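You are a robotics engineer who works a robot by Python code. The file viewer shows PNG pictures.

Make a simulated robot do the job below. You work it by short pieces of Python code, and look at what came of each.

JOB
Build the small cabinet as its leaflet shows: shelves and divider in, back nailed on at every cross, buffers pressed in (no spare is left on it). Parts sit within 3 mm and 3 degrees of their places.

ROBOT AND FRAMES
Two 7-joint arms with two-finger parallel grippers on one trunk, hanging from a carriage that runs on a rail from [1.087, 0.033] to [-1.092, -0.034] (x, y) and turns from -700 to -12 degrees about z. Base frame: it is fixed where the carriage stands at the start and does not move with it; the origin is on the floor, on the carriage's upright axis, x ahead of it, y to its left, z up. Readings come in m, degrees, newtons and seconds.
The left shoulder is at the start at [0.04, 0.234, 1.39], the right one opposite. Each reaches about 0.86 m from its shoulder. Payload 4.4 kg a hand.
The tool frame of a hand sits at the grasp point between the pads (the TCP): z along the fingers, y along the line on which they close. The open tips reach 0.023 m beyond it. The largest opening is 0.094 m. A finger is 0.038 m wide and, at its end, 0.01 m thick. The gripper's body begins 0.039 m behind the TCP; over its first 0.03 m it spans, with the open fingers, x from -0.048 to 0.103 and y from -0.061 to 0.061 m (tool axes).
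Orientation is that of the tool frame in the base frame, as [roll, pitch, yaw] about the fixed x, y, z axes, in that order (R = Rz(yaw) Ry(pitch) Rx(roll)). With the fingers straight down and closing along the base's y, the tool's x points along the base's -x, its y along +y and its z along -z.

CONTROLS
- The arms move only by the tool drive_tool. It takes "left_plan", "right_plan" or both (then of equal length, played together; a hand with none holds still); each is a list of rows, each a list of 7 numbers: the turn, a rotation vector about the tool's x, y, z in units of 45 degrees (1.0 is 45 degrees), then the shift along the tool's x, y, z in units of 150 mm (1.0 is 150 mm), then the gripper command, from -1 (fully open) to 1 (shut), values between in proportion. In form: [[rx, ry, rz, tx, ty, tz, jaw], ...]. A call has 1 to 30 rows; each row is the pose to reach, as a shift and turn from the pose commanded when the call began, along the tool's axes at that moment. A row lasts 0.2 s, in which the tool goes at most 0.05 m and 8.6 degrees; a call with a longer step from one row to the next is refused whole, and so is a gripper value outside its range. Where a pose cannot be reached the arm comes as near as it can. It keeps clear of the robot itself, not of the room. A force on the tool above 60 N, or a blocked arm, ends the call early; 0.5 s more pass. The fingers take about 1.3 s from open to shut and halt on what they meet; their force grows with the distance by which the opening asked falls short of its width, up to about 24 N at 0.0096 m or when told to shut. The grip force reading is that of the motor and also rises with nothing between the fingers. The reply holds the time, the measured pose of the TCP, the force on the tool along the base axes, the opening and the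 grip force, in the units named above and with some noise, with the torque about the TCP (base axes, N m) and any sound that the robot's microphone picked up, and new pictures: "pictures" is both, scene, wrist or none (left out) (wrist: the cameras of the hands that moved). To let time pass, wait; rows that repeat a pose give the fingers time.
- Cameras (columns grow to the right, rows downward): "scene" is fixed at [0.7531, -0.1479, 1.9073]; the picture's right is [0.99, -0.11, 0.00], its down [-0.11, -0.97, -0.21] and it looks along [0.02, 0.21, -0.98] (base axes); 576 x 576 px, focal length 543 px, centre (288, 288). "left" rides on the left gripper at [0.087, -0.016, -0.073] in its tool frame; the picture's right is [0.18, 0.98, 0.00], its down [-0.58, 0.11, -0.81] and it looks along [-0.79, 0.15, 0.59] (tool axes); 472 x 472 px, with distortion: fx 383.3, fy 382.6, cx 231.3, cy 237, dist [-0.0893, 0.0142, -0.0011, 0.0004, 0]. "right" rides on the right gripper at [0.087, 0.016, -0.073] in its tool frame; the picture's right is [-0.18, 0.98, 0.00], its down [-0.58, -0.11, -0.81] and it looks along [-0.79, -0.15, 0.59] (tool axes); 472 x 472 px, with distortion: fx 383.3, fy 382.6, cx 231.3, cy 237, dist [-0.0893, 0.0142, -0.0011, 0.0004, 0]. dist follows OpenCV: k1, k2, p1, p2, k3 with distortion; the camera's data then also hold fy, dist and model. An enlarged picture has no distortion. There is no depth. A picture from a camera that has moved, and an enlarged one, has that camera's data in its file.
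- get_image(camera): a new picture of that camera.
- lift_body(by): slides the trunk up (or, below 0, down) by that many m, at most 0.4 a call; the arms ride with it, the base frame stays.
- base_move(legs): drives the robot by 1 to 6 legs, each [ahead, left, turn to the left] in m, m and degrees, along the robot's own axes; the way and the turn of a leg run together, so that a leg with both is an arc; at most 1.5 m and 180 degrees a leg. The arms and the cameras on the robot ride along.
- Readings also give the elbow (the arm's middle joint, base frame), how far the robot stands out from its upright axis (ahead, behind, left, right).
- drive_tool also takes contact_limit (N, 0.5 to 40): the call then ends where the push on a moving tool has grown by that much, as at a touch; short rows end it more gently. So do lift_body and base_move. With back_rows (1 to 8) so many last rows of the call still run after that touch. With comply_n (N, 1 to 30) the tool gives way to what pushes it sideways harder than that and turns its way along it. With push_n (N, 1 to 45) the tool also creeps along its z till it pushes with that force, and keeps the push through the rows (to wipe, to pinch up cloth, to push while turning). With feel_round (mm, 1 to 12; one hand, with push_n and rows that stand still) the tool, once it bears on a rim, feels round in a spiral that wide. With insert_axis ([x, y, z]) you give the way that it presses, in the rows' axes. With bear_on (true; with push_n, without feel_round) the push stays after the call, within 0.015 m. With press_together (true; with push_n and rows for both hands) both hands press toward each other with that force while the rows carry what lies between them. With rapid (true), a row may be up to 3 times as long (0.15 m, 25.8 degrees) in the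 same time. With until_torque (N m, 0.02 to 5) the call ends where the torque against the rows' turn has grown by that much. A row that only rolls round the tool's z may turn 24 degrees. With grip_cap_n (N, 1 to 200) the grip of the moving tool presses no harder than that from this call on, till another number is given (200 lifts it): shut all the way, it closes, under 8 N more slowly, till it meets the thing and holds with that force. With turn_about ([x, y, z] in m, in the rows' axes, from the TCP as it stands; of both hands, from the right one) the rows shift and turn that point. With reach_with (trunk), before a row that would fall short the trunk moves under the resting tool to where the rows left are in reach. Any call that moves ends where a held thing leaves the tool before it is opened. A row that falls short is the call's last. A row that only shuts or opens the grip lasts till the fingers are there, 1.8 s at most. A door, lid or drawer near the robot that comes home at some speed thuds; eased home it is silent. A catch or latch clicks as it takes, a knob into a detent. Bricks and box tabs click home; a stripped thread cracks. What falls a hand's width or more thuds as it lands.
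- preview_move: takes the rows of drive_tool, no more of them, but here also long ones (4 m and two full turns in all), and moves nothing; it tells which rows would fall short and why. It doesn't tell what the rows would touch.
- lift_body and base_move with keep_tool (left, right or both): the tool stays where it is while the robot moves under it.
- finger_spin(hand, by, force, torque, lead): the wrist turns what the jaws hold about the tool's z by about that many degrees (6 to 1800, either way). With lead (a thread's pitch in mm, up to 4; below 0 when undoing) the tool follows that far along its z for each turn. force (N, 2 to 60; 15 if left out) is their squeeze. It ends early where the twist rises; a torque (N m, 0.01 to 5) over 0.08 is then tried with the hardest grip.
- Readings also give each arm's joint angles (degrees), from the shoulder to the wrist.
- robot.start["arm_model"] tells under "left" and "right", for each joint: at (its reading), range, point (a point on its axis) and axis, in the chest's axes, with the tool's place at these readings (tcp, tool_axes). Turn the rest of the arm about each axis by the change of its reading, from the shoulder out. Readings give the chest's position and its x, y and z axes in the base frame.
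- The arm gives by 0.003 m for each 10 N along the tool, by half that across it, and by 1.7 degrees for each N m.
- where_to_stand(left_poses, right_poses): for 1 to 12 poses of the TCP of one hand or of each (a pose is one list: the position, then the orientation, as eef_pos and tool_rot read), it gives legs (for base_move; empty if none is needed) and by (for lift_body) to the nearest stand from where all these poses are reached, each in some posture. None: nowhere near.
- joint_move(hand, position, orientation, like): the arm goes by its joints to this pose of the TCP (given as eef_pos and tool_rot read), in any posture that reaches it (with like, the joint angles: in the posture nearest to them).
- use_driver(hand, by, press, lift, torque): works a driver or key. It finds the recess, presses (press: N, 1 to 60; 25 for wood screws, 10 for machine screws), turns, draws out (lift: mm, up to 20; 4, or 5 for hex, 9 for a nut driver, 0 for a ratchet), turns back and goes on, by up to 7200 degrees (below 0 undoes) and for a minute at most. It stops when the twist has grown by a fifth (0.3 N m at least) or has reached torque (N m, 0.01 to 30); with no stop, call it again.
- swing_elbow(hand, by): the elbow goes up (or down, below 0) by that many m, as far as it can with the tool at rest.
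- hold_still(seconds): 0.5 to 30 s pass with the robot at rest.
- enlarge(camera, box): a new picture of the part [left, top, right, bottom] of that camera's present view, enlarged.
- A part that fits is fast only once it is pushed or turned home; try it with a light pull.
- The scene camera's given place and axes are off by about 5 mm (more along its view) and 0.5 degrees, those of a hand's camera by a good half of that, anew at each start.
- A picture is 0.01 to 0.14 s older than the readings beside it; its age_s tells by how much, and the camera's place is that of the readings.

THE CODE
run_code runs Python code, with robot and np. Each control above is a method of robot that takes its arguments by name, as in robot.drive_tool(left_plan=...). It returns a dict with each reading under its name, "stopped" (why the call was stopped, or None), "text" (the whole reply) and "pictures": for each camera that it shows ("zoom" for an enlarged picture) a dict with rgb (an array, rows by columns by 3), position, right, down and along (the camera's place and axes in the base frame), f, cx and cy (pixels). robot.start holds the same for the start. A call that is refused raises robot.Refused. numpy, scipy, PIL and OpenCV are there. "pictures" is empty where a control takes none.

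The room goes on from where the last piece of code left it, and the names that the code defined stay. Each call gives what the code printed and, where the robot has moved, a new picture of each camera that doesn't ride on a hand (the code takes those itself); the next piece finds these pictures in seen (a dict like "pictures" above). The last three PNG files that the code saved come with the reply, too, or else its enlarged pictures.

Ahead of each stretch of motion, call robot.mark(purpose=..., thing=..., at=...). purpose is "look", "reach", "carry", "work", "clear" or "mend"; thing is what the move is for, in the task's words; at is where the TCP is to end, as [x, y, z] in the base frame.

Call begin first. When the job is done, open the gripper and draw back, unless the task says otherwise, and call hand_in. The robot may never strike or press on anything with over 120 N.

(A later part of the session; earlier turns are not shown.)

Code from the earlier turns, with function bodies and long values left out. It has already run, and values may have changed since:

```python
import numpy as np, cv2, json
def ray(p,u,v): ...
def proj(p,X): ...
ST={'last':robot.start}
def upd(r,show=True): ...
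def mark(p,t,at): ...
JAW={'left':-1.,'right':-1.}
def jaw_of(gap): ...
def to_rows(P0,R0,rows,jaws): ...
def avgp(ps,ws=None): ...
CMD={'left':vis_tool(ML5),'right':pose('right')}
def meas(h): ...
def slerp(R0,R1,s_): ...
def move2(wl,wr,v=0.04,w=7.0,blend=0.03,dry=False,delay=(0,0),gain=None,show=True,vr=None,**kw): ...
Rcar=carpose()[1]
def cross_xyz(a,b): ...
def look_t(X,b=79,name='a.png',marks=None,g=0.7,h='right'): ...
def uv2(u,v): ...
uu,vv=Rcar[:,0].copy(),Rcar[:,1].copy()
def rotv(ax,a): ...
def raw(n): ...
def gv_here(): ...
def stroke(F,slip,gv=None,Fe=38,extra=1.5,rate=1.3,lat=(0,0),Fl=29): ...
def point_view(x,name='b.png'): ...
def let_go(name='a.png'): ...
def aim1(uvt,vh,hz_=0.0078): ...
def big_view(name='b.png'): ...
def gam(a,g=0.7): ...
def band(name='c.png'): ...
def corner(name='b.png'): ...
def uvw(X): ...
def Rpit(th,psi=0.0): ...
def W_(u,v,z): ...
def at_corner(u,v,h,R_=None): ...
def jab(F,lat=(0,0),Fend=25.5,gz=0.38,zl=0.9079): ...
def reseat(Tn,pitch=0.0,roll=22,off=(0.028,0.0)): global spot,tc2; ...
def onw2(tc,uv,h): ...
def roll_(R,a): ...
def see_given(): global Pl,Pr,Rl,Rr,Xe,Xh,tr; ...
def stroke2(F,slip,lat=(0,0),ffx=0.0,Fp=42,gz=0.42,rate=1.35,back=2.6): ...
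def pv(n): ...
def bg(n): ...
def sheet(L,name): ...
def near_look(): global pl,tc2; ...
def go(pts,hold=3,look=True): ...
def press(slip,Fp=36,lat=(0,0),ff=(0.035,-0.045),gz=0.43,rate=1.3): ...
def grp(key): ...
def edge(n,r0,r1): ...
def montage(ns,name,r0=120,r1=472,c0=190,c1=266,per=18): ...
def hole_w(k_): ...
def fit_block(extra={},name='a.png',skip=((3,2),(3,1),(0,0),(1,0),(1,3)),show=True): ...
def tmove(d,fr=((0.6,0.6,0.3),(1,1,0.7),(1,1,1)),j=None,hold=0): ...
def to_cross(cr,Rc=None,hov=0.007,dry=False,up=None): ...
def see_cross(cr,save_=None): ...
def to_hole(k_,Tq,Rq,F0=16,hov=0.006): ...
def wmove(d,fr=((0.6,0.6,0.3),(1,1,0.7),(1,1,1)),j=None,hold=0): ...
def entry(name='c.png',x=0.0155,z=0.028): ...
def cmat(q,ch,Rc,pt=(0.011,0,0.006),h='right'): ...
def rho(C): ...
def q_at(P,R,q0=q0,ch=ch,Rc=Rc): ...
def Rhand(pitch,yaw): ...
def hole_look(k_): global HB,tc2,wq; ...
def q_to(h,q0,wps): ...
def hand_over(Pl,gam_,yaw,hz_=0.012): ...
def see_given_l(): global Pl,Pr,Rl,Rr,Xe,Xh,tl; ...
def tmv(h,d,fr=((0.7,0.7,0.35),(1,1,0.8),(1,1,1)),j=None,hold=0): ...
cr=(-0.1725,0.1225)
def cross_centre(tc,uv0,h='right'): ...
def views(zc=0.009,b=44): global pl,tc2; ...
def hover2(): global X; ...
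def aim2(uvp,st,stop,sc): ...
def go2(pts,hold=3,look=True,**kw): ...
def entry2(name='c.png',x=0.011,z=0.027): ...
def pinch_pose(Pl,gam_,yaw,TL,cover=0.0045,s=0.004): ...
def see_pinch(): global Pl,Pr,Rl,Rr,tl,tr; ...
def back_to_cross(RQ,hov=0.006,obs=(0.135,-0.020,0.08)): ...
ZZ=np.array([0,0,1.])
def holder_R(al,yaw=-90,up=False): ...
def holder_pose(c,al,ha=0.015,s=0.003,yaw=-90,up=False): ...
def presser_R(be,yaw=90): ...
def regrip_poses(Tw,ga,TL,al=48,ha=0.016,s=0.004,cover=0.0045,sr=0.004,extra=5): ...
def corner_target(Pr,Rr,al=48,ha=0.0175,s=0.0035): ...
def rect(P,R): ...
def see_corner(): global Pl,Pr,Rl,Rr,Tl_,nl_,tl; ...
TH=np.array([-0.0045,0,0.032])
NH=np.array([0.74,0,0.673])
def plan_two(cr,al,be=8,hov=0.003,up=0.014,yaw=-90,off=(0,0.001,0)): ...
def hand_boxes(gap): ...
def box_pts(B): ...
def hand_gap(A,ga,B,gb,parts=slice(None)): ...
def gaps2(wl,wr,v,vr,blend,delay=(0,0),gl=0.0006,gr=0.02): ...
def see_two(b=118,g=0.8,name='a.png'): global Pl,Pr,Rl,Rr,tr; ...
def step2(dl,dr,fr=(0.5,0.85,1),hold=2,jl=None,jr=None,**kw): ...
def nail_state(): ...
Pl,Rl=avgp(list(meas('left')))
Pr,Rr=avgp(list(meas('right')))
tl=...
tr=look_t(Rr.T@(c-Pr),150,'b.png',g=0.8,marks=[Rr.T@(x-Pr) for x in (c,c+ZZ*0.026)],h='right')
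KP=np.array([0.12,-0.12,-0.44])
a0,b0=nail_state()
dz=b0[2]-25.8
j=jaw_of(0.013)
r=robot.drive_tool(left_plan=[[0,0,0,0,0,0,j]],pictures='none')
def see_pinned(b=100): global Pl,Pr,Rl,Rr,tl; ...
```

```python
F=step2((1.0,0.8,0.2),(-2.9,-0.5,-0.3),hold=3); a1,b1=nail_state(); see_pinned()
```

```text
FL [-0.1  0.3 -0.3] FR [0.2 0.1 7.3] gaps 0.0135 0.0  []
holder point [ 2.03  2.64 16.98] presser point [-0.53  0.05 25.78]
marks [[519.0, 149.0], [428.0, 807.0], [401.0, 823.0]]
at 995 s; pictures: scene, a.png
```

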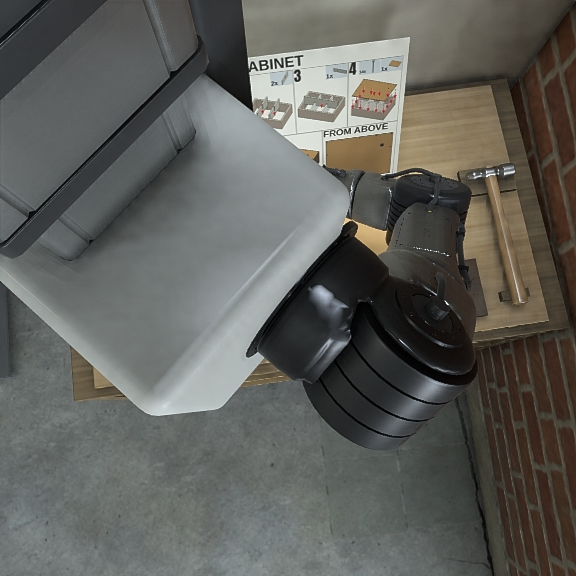

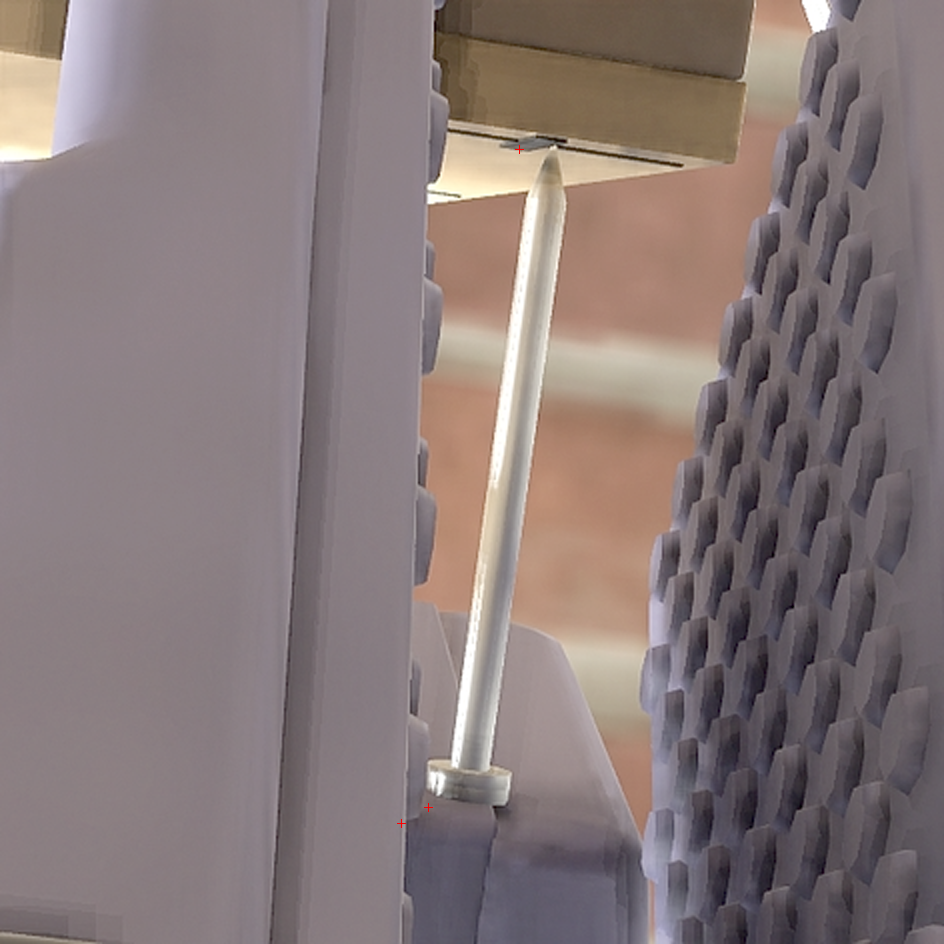

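```python
F=step2((-1.8,-0.3,0),(0.9,0,0),fr=(1,),hold=1); a1,b1=nail_state()
r=robot.drive_tool(left_plan=[[0,0,0,0,0,0,1]]*3,pictures='none'); upd(r,False); JAW['left']=1.0
print(r['left_finger_gap'],r['left_grasp_force'],r.get('left_mean force'),r.get('right_mean force'),r['left_wrist_torque']); a1,b1=nail_state()
```

```text
FL [0.1 0.5 0.2] FR [ 0.2 -0.1 10.1] gaps 0.0135 0.0  []
holder point [-0.12  2.01 17.89] presser point [ 0.41  1.08 25.78]
0.0005 24.4 [0.2, 1.17, 0.15] [0.61, -0.71, 8.77] [0.0, 0.01, 0.03]
holder point [ 0.33  2.39 18.1 ] presser point [-0.3   0.6  25.91]
at 997 s; pictures: scene
```

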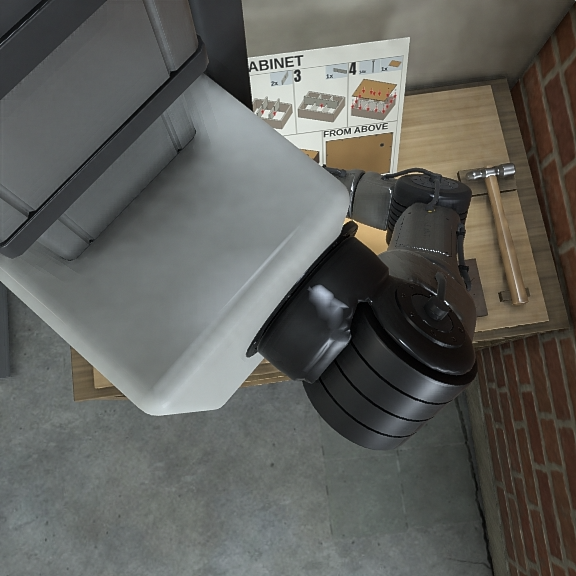

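```python
mark('work','nail',CMD['right'][0]+[0,0,-0.006])
F=step2((0,0.9,-1.2),(1.3,-1.3,-6.4),fr=(0.3,0.6,0.85,1),hold=3); a1,b1=nail_state(); print(ST['last']['left_wrist_torque'],ST['last']['right_wrist_torque'],[l for l in ST['last']['text'].split('\n') if not l.startswith(('left','right','chest','time','trunk','robot','stands'))])
```

```text
FL [ 1.2 -0.5  2.7] FR [ 0.3 -0.8 18.6] gaps 0.0006 0.0  []
holder point [ 0.67  2.66 16.03] presser point [ 0.83  0.92 23.17]
[-0.03, -0.07, -0.03] [0.05, 0.35, -0.01] ['stops so far: 1, the hardest at 90 N']
at 998 s; pictures: scene
```

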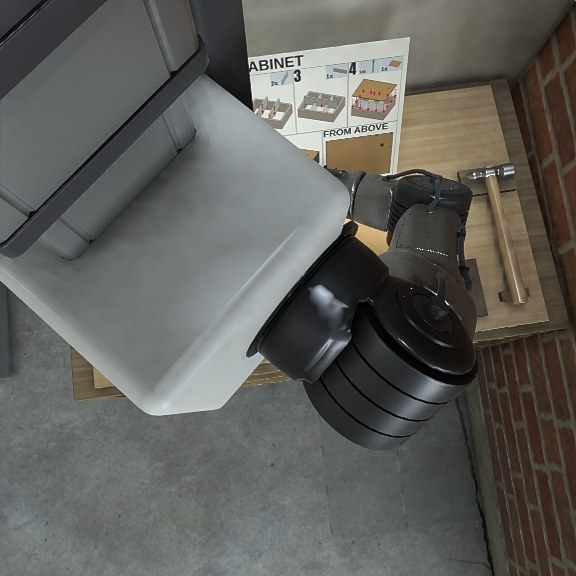

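```python
dr=np.array([-2.8,1.6,8.0]); dl=np.array([0.9,-0.5,0.8])
F=step2([dl*k_ for k_ in (0.3,0.7,1,1,1)],[dr*0.3,dr*0.7,dr+[0,0,0.8],dr+[0,0,3.5],dr+[0,0,4.5]],hold=0)
r=robot.drive_tool(right_plan=[[0,0,0,0,0,0,jaw_of(0.020)]]*2,pictures='none'); upd(r,False); JAW['right']=jaw_of(0.020)
print(r.get('left_mean force'),r['left_wrist_torque'],r['left_finger_gap'],r['left_grasp_force']); nail_state(); see_two(79)
```

```text
FL [ 0.   0.5 -0.2] FR [ 1.  -0.  -0.4] gaps 0.0005 0.0  []
[0.14, -0.07, -0.14] [0.01, 0.0, 0.01] 0.0005 24.4
holder point [ 0.08  2.8  16.38] presser point [-1.87 -0.56 27.58]
tip-cross [ 0.   2.8 -0.1] head-tip [ 0.1  0.  26.2] head in right [-12.8  -3.4  24.2] err l,r [ 0.2  0.7 -0.2] [-2.2 -0.2  0.6]
marks [[501.0, 166.0], [417.0, 175.0], [440.0, 830.0]]
at 1001 s; pictures: scene, a.png
```

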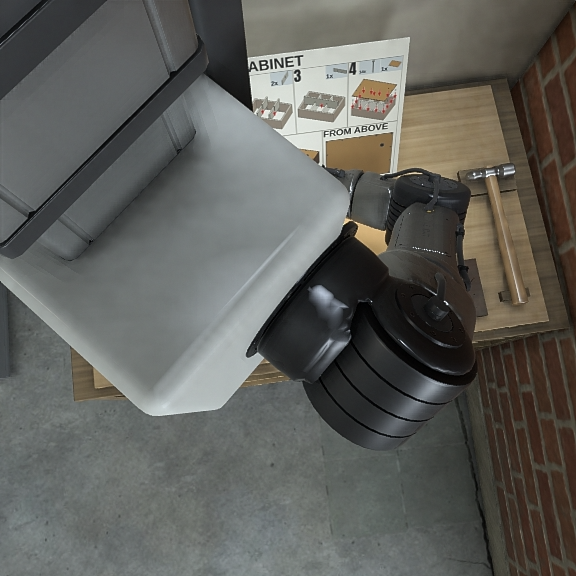

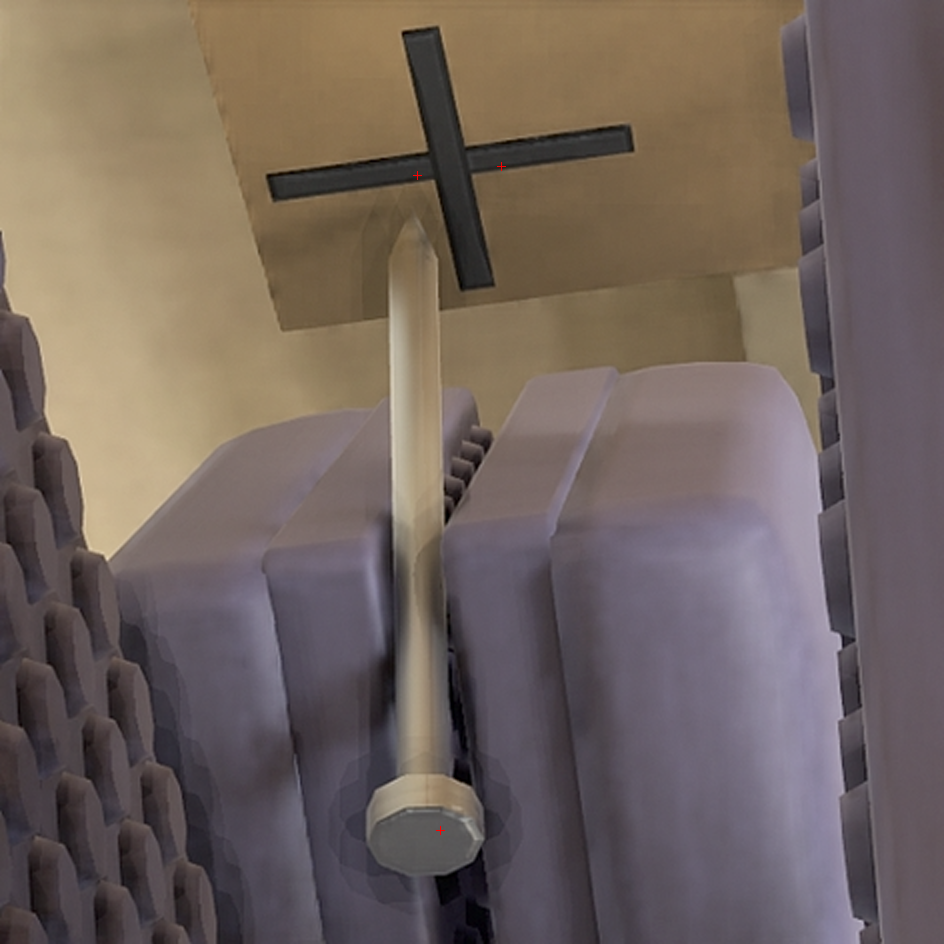

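```python
TH=TH-NH*0.0005; a_=np.radians(47.7+2.6); pin=TH-NH*0.016; NH=np.array([np.sin(a_),0,np.cos(a_)]); TH=pin+NH*0.016
P,R=CMD['left']; Rn=rotv(vv,-2.6)@R; Pn=P+R@TH-Rn@TH+Rcar@np.array([0.9,-1.9,-1.2])*0.001
mark('mend','nail',Pn)
Pr0,Rr0=CMD['right']; Prn=Pr0+Rcar@np.array([2.2,1.6,1.8])*0.001
r=robot.drive_tool(left_plan=to_rows(P,R,[((P+Pn)/2+[0,0,0.001],slerp(R,Rn,0.6)),(Pn+[0,0,0.0008],Rn),(Pn,Rn)],[1]*3),right_plan=to_rows(Pr0,Rr0,[(Prn,Rr0)]*3,[JAW['right']]*3),pictures='none'); upd(r,False)
CMD['left']=(Pn,Rn); CMD['right']=(Prn,Rr0); print(r['left_contact_force'],r['left_finger_gap']); nail_state(); see_two(79)
```

```text
[0.8, 0.3, -0.2] 0.0005
holder point [ 0.68  0.78 16.98] presser point [ 0.52  0.99 28.4 ]
tip-cross [0.7 0.8 0.5] head-tip [-0.   0.  26.2] head in right [-14.6   0.2  24.7] err l,r [-1.   0.6 -0.6] [-1.8 -0.2  1.6]
marks [[474.0, 168.0], [449.0, 168.0], [483.0, 821.0]]
at 1002 s; pictures: scene, a.png
```

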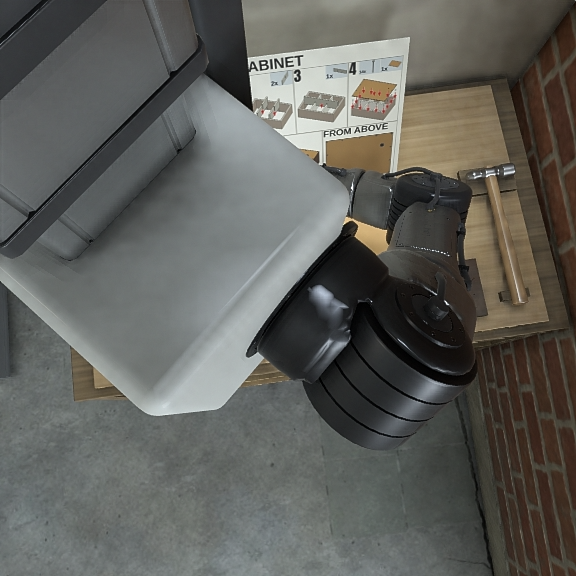

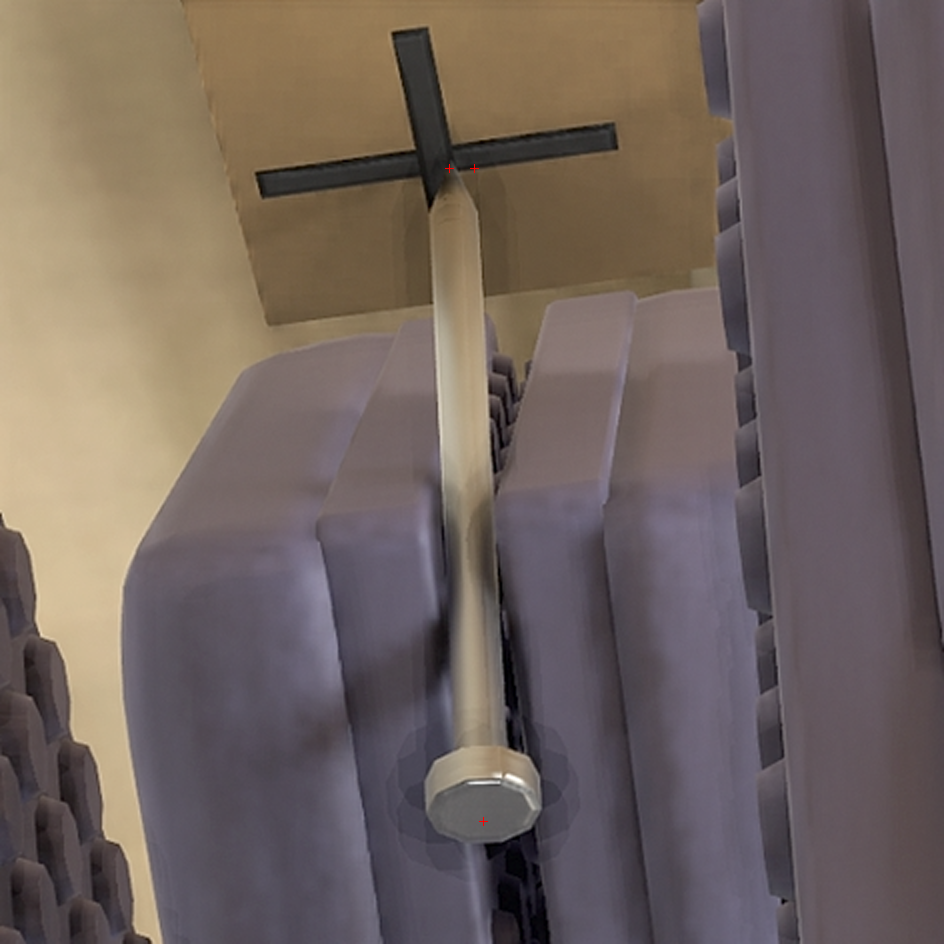

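```python
mark('work','nail',CMD['right'][0]+[0,0,-0.006])
F=step2((0,0.2,-0.9),(0.6,0,0.6),fr=(1,),hold=0,jr=1.0)
a0,b0=nail_state(); dz=b0[2]-25.8; KP=np.array([0.12,-0.12,-0.42]); z0=np.array([0,0,-dz])
pr=[z0*0.6,z0+KP*2,z0+KP*8,z0+KP*14+[0,0,-0.5],z0+KP*19+[0,0,-1.5],z0+KP*21+[0,0,-2.2]]
pl_=[(0,0,0),(0,0,-0.2),(0,0,-0.4),(0,0,-0.8),(0,0,-1.3),(0,0,-1.6)]
F=step2(pl_,pr,hold=3); a1,b1=nail_state(); print(ST['last']['left_wrist_torque'],ST['last']['right_wrist_torque'])
```

```text
FL [-1.3 -0.1  2.9] FR [-1.1 -0.5 -0.1] gaps 0.0005 0.0003  []
holder point [ 1.02  0.41 16.83] presser point [ 1.85  1.6  29.3 ]
FL [ 3.8 -0.6  1.3] FR [-2.2  1.  16. ] gaps 0.0005 0.0003  []
holder point [ 1.8   0.2  14.32] presser point [ 4.14  1.84 23.48]
[0.02, 0.03, 0.0] [0.03, 0.32, -0.07]
at 1004 s; pictures: scene
```

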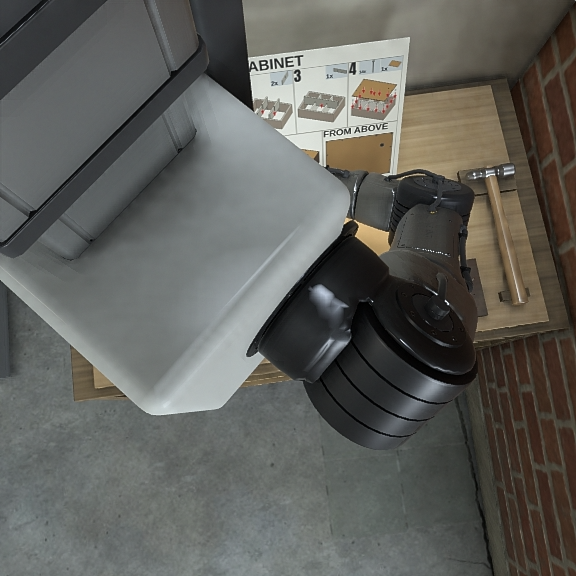

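```python
F=step2(None,(-3.0,0.7,0.0),fr=(0.6,1),hold=3); a1,b1=nail_state(); print(ST['last']['left_wrist_torque'],ST['last']['right_wrist_torque'])
```

```text
FL [ 2.1  0.3 -0. ] FR [ 3.1  0.3 19.6] gaps 0.0005 0.0003  []
holder point [ 1.26  0.32 13.56] presser point [ 2.97  2.   23.4 ]
[-0.04, 0.02, 0.04] [-0.05, 0.28, 0.01]
at 1005 s; pictures: scene
```

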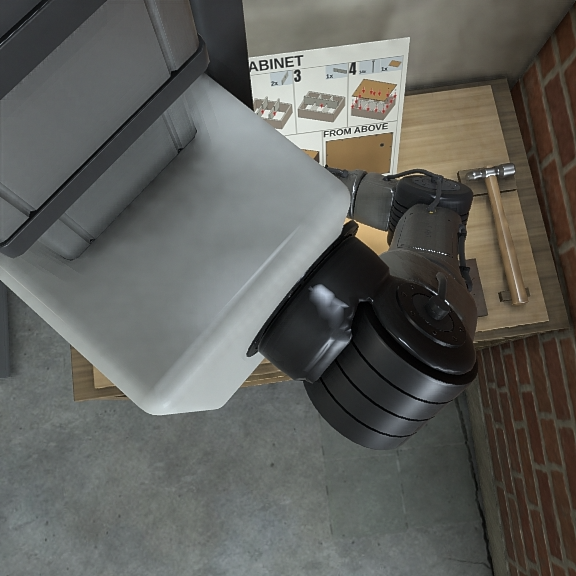

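```python
j=jaw_of(0.013); mark('clear','nail',CMD['left'][0])
r=robot.drive_tool(left_plan=[[0,0,0,0,0,0,j]]*2,pictures='none'); upd(r,False); JAW['left']=j; print(r['left_contact_force'],r.get('right_mean force',r['right_contact_force']))
nail_state(); see_pinned()
```

```text
[-0.5, 0.7, 0.0] [1.92, 0.29, 14.07]
holder point [-1.24  0.3  14.  ] presser point [ 2.94  0.17 15.18]
marks [[528.0, 160.0], [436.0, 794.0], [442.0, 547.0]]
at 1007 s; pictures: scene, a.png
```

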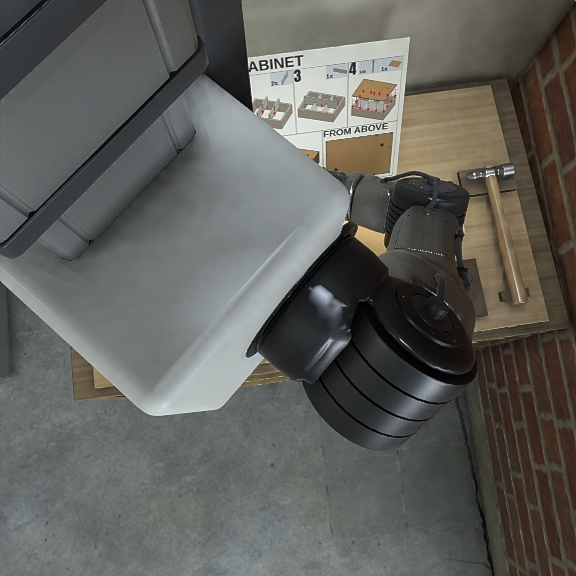

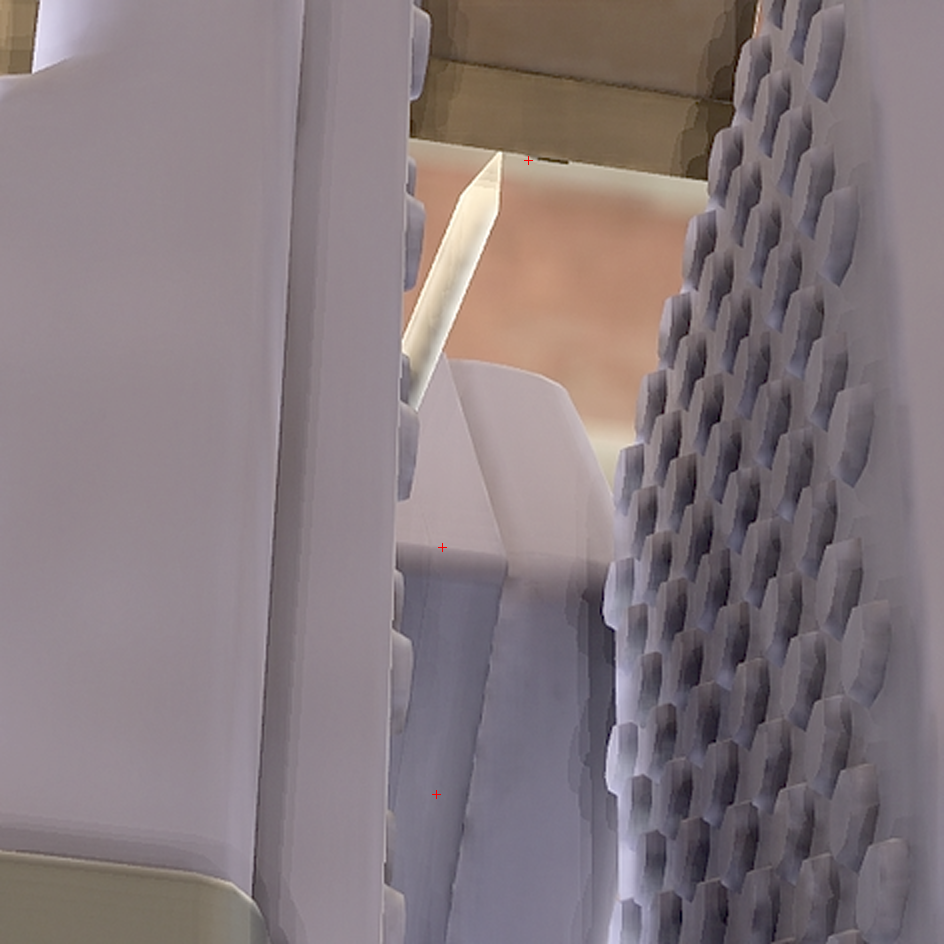

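```python
see_pinned(160); print(ST['last']['right_contact_force'],ST['last']['left_contact_force'])
tl2=look_t(Rl.T@(cross_xyz(*cr)+ZZ*0.006-Pl),60,'b.png',g=0.8,marks=[Rl.T@(cross_xyz(*cr)-Pl)],h='left')
```

```text
marks [[507.0, 280.0], [450.0, 675.0], [454.0, 521.0]]
[0.4, -0.8, 0.3] [-0.5, 0.7, 0.0]
at 1007 s; pictures: a.png, b.png
```

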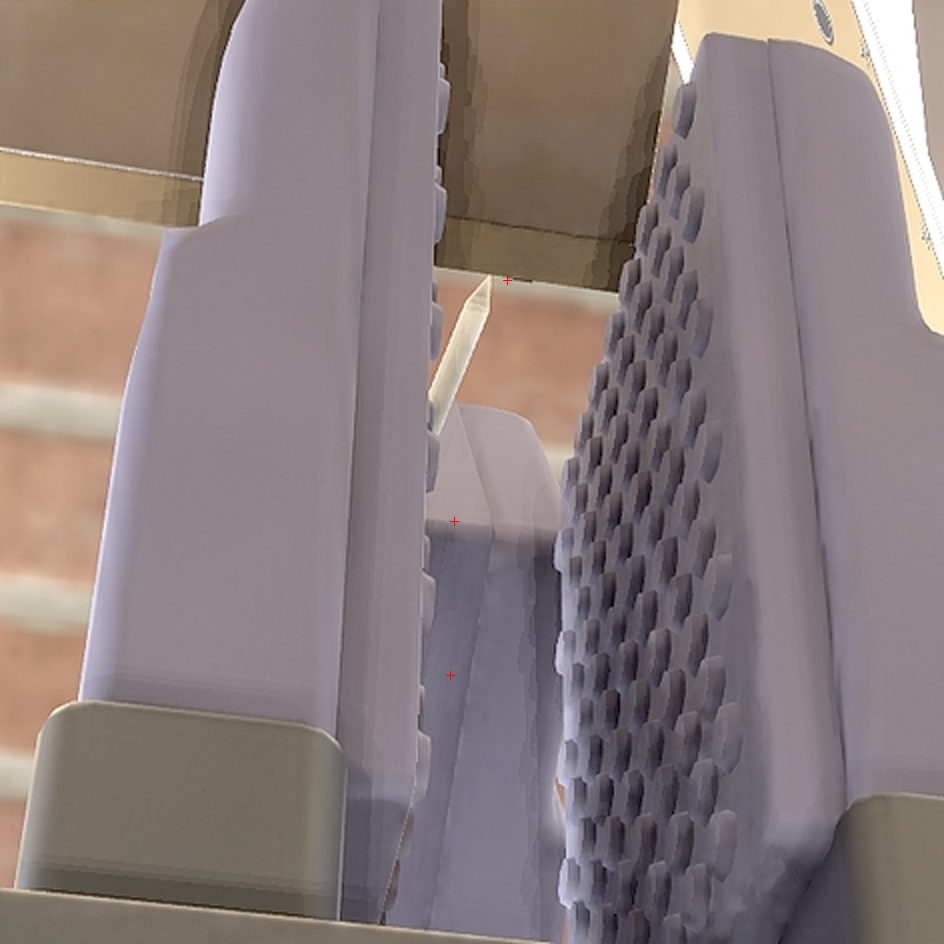

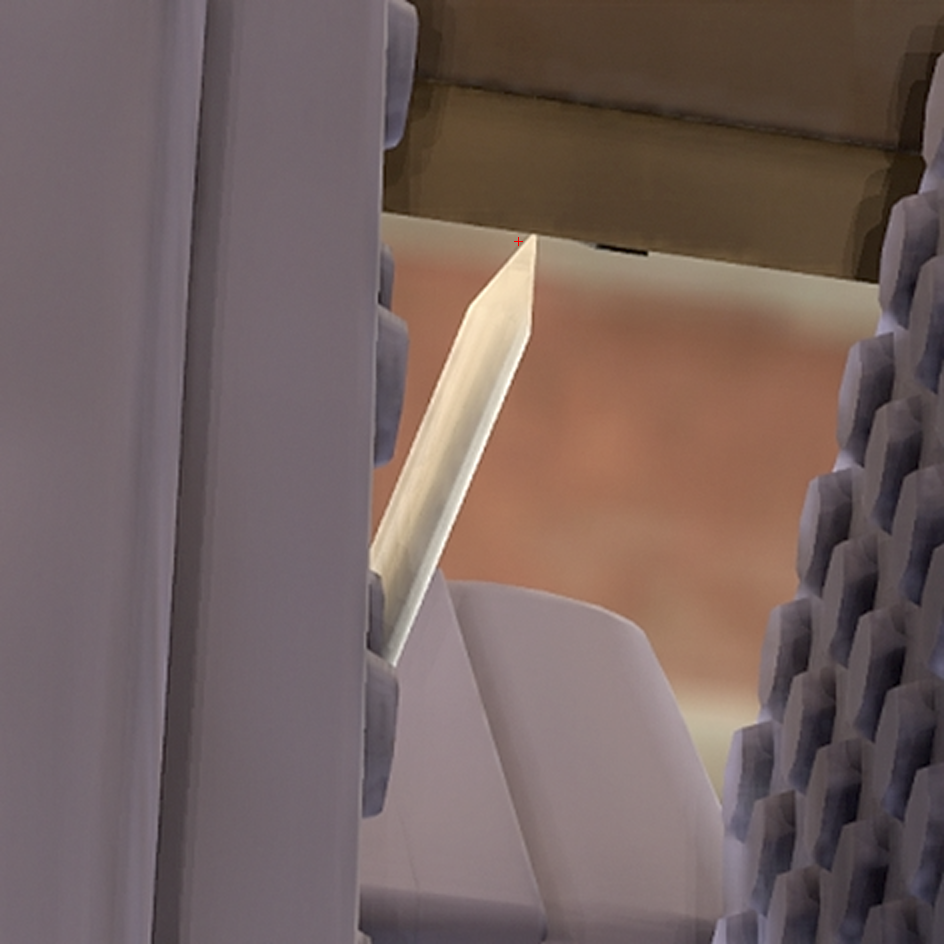

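```python
mark('mend','nail',CMD['right'][0]+[0.005,0,0.016])
F=step2(None,[(1,0,0.8),(3,0,3),(5,0,9),(5,0,16)],hold=0)
r=robot.drive_tool(right_plan=[[0,0,0,0,0,0,jaw_of(0.026)]],pictures='none'); upd(r,False); JAW['right']=jaw_of(0.026)
nail_state(); see_two(118,name='b.png'); see_pinned(100)
```

```text
FL [ 1.2 -0.4  1. ] FR [-0.1  0.5  0.1] gaps 0.0124 0.0003  []
holder point [-0.84  0.36 13.99] presser point [ 5.96 -1.53 32.13]
tip-cross [-0.9  0.4 -2.5] head-tip [ 0.1  0.  26.2] head in right [-20.5  -2.   32.3] err l,r [ 0.3  0.  -1.5] [-1.7  0.5 -0.1]
marks [[464.0, 301.0], [458.0, 277.0], [478.0, 684.0]]
marks [[528.0, 151.0], [436.0, 787.0], [339.0, 917.0]]
at 1009 s; pictures: scene, b.png, a.png
```

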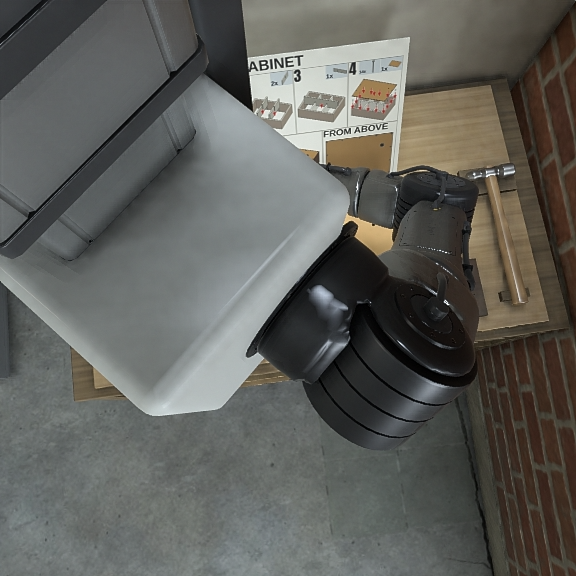

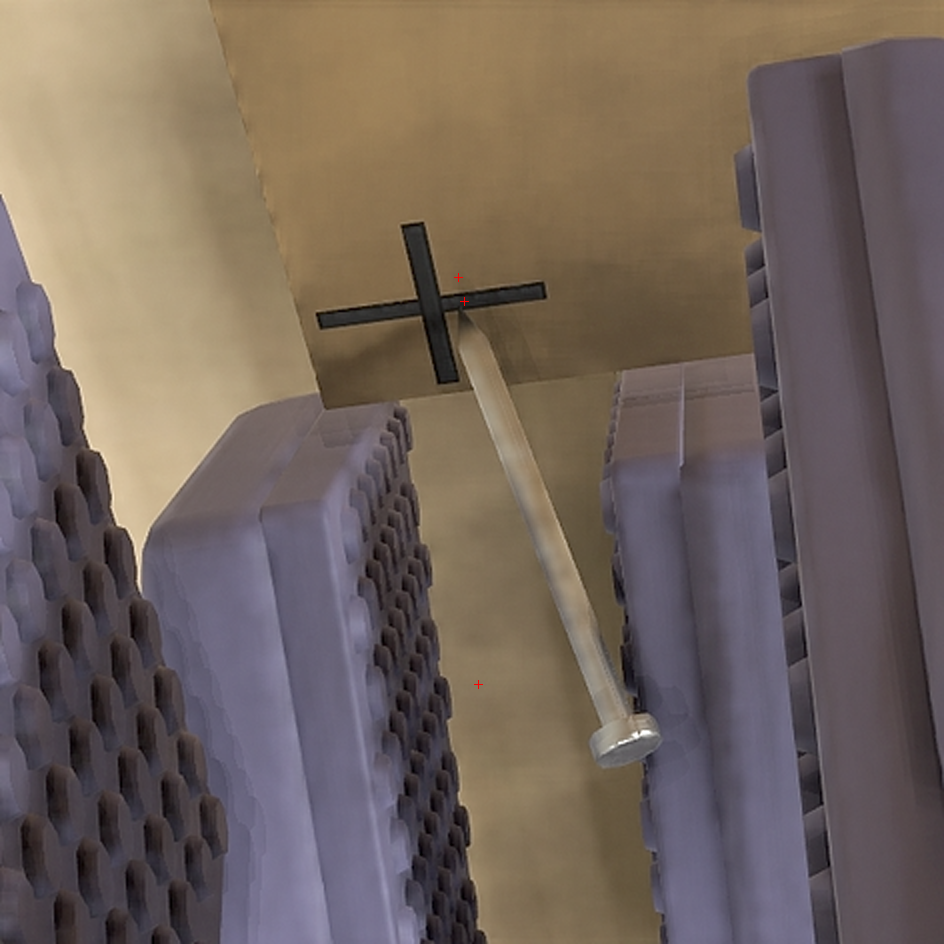

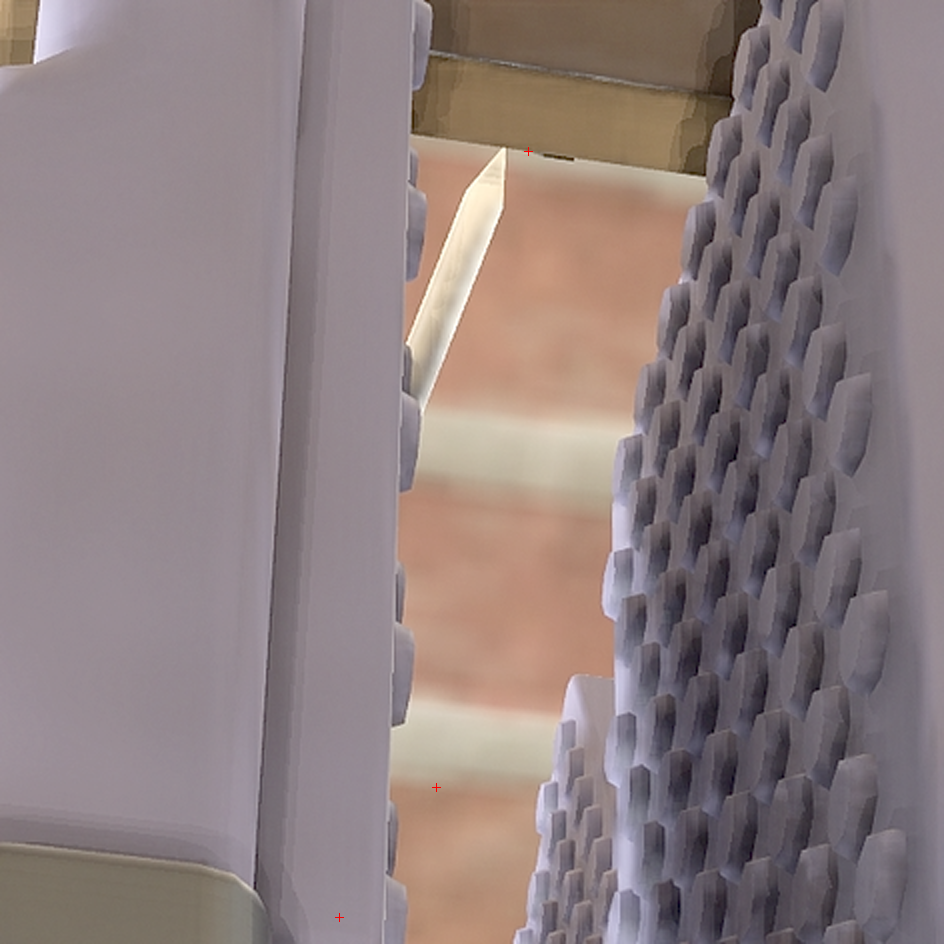

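```python
mark('mend','nail',CMD['left'][0])
j0=JAW['left']; j=jaw_of(0.0021)
r=robot.drive_tool(left_plan=[[0,0,0,0,0,0,j]],pictures='none'); upd(r,False); JAW['left']=j; print(r['left_finger_gap'],r['left_grasp_force'],r['left_contact_force'])
nail_state(); see_two(100)
```

```text
0.0018 0.5 [-0.4, 0.1, 0.4]
holder point [-0.84  0.33 13.99] presser point [ 6.15 -1.49 31.91]
tip-cross [-0.9  0.3 -2.5] head-tip [ 0.1  0.  26.2] head in right [-20.7  -1.9  32.1] err l,r [ 0.3 -0.  -1.5] [-1.5  0.5  0.1]
marks [[465.0, 266.0], [459.0, 238.0], [482.0, 719.0]]
at 1010 s; pictures: scene, a.png
```

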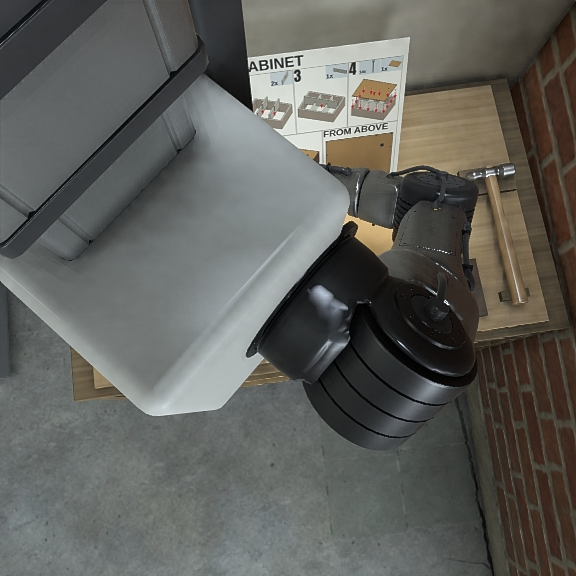

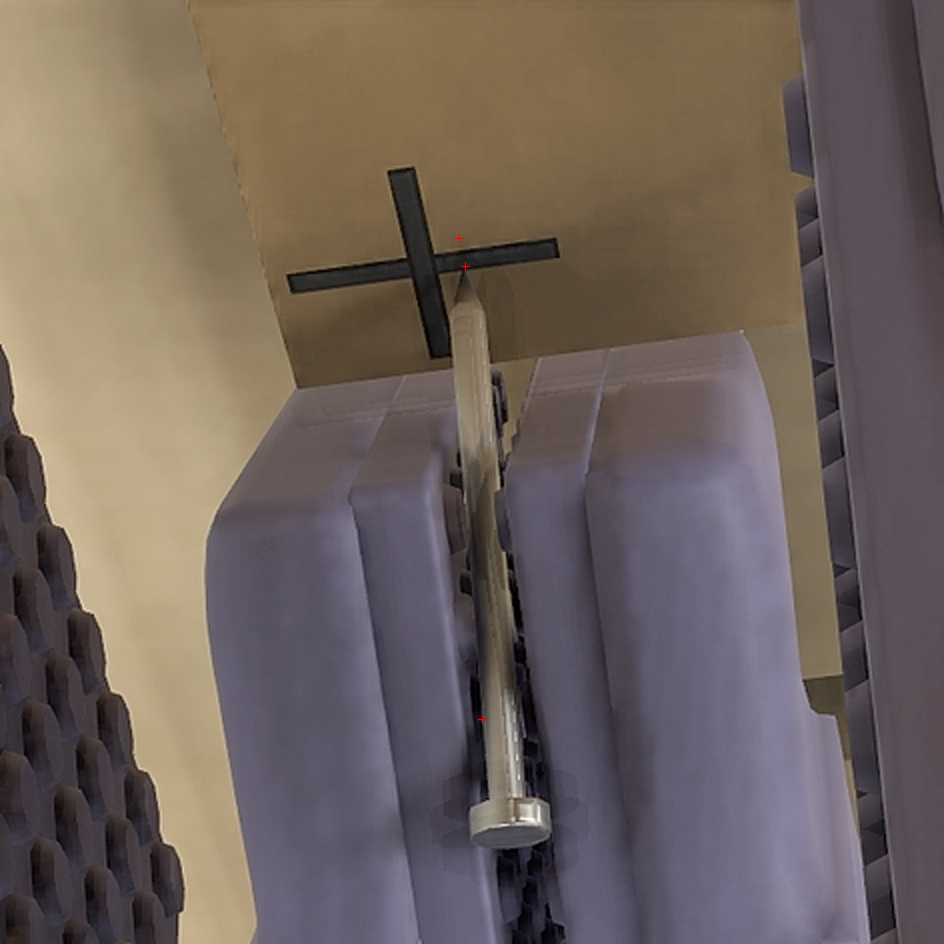

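```python
def lean_from(tipuv,headuv,h0=0.0):
    c=cross_xyz(*cr); o,d=ray(tr,*uv2(*tipuv)); o=Pr+Rr@o; d=Rr@d; T=o+d*(c[2]+h0-o[2])/d[2]
    _,d=ray(tr,*uv2(*headuv)); d=Rr@d; d/=np.linalg.norm(d); b=d@(o-T); disc=b*b-((o-T)@(o-T)-0.0262**2)
    Hd=o+d*(-b-np.sqrt(max(disc,0))); e=Rcar.T@(Hd-T)
    print('tip',(Rcar.T@(T-c)*1000).round(1),'head-tip',(e*1000).round(1),'lean u,v',np.degrees(np.arctan2(e[:2],e[2])).round(1)); return T,Hd
lean_from((464,270),(511,835))
F=step2([(0.3,0,1.0),(0.6,0,2.4),(0.8,0,3.8),(0.9,0,4.6)],None,hold=1); nail_state(); see_two(100)
```

```text
tip [-0.3  0.1  0. ] head-tip [-7.   0.  25.3] lean u,v [-15.4   0. ]
FL [-0.4  0.8  0.6] FR [-0.3  0.6 -0.4] gaps 0.0018 0.0259  []
holder point [-0.02  0.44 17.06] presser point [ 6.15 -1.56 31.91]
tip-cross [-0.1  0.4  0.6] head-tip [ 0.1 -0.  26.2] head in right [-20.4  -2.   29. ] err l,r [ 1.5  0.1 -0.6] [-1.5  0.6  0.1]
marks [[473.0, 237.0], [463.0, 249.0], [487.0, 741.0]]
at 1011 s; pictures: scene, a.png
```

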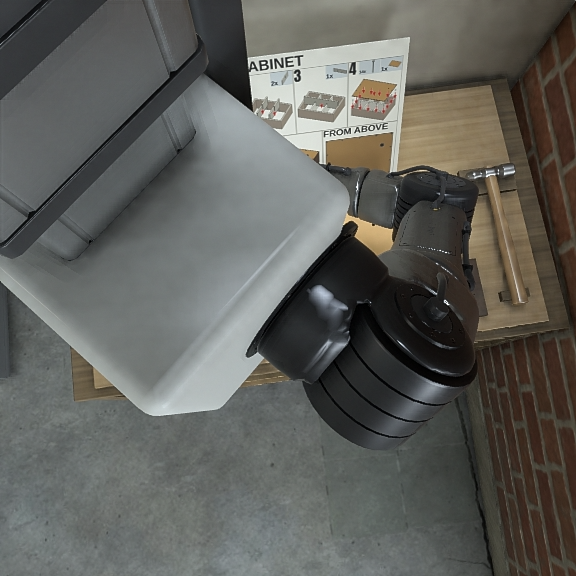

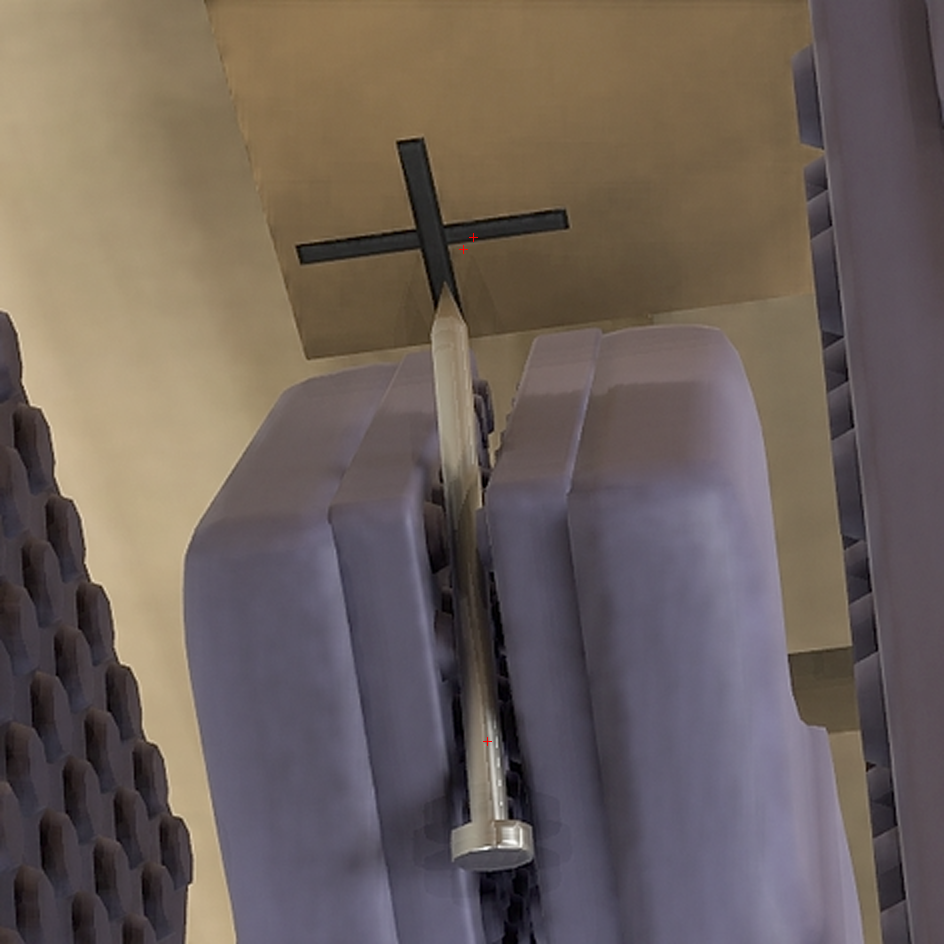

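```python
F=step2([(-2.5,0,0),(-4.2,0,-1.0),(-4.2,0,-3.2),(-4.2,0,-4.4),(-3.0,0,-4.7),(-1.6,0,-4.8),(-0.5,0,-4.8)],None,hold=1); nail_state(); see_two(100)
```

```text
FL [0.9 0.1 0.8] FR [ 0.1 -0.   0.1] gaps 0.0018 0.0259  []
holder point [ 1.49  1.28 14.37] presser point [ 5.82 -1.4  32.06]
tip-cross [ 1.5  1.3 -2.1] head-tip [ 0.   0.  26.2] head in right [-18.1  -2.7  31.5] err l,r [-1.4  0.9 -0.4] [-1.9  0.4 -0. ]
marks [[485.0, 276.0], [449.0, 221.0], [470.0, 706.0]]
at 1013 s; pictures: scene, a.png
```

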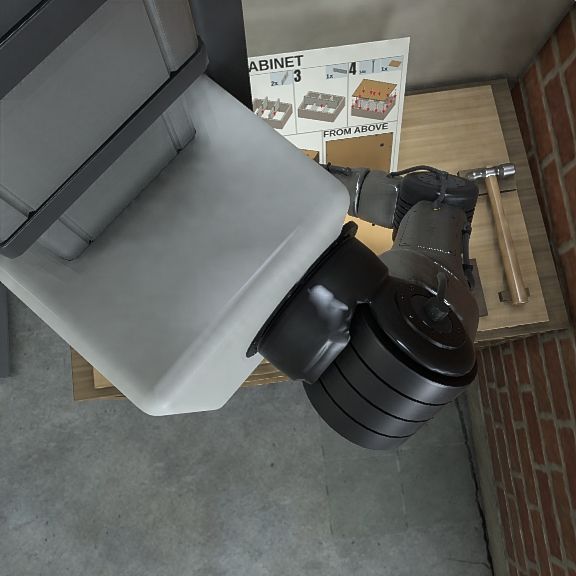

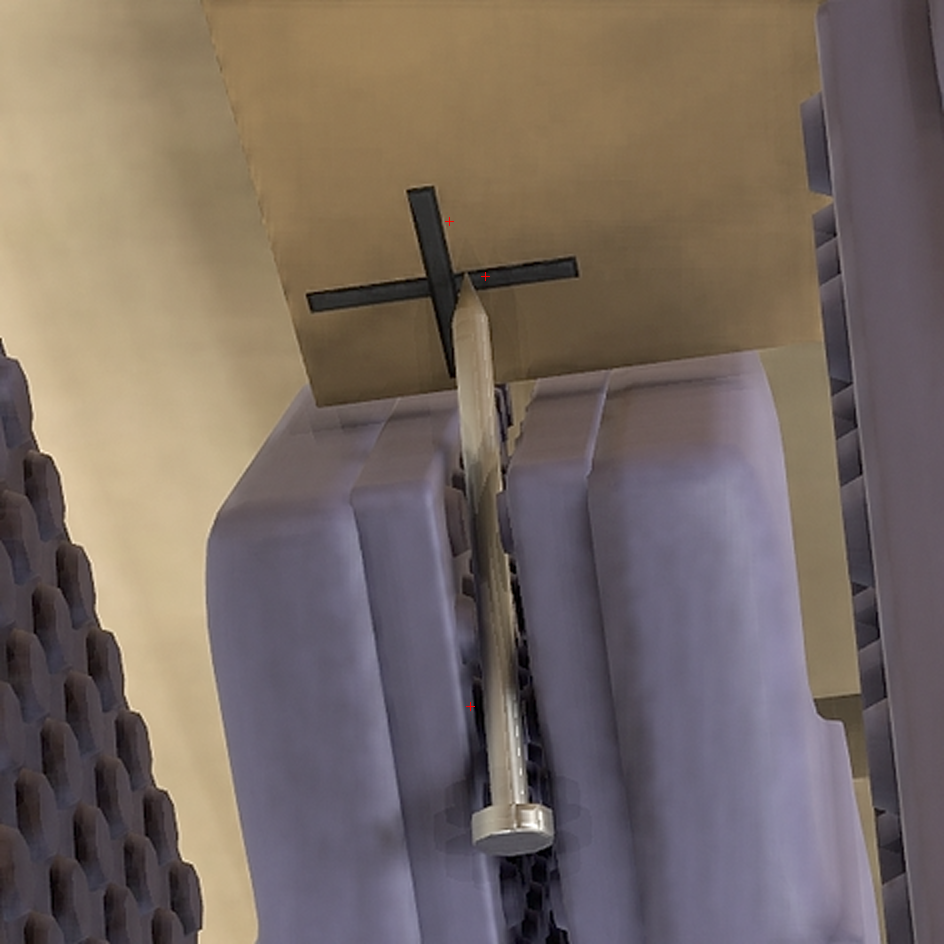

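```python
T,Hd=lean_from((467,273),(513,841),0.0004)
TH=Rl.T@(T-Pl); TH[1]=0; NH=Rl.T@(T-Hd); NH[1]=0; NH/=np.linalg.norm(NH); aH=np.degrees(np.arctan2(NH[0],NH[2])); print(TH*1000,NH,aH)
Tw=cross_xyz(*cr)+[0.002,-0.005,0.103]; Rl1=holder_R(aH); A_=(Tw-Rl1@TH,Rl1)
Rg=presser_R(63); B_=(Tw+ZZ*0.004-uu*0.003-Rg@[-0.019,0,0.023],Rg); Bpre=(B_[0]+uu*0.005-ZZ*0.002,Rg)
P,R=CMD['left']; Pr0,Rr0=CMD['right']
wl=[(P+[-0.003,0,0.012],R),A_]
wr=[(Pr0+[0.03,0,0.03],slerp(Rr0,Rg,0.2),jaw_of(0.014)),(Bpre[0]+[0.025,0,0.012],slerp(Rr0,Rg,0.9)),Bpre]
print((gaps2(wl,wr,0.018,0.025,0.012,delay=(1,0))).round(0)); move2(wl,wr,blend=0.012,delay=(1,0),v=0.018,vr=0.025,dry=True)
```

```text
tip [0.8 0.7 0.4] head-tip [-6.9  0.  25.3] lean u,v [-15.2   0.1]
[-5.9035  0.     28.9687] [0.5734 0.     0.8193] 34.98484824456164
[20. 32. 47. 43. 36. 30. 24. 21. 12.  7.  5.]
sim left 11 rows q [-14.  51. -68. 131. -21. -51.  46.] elb [0.286 0.387 1.239] err 0.0 0.0 margin 13.0 j 4 {'wall': (0.037, 'elbow'), 'nails': (0.049, 'body')}
sim right 11 rows q [ 35.  12. -98.  85. 105. -49. -91.] elb [ 1.016 -0.015  1.185] err 0.0 0.0 margin 21.0 j 2 {'carcass': (0.025, 'cam'), 'nails': (0.0, 'cam')}
arm to arm 0.034
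every row is in reach
at 1013 s; pictures: scene
```

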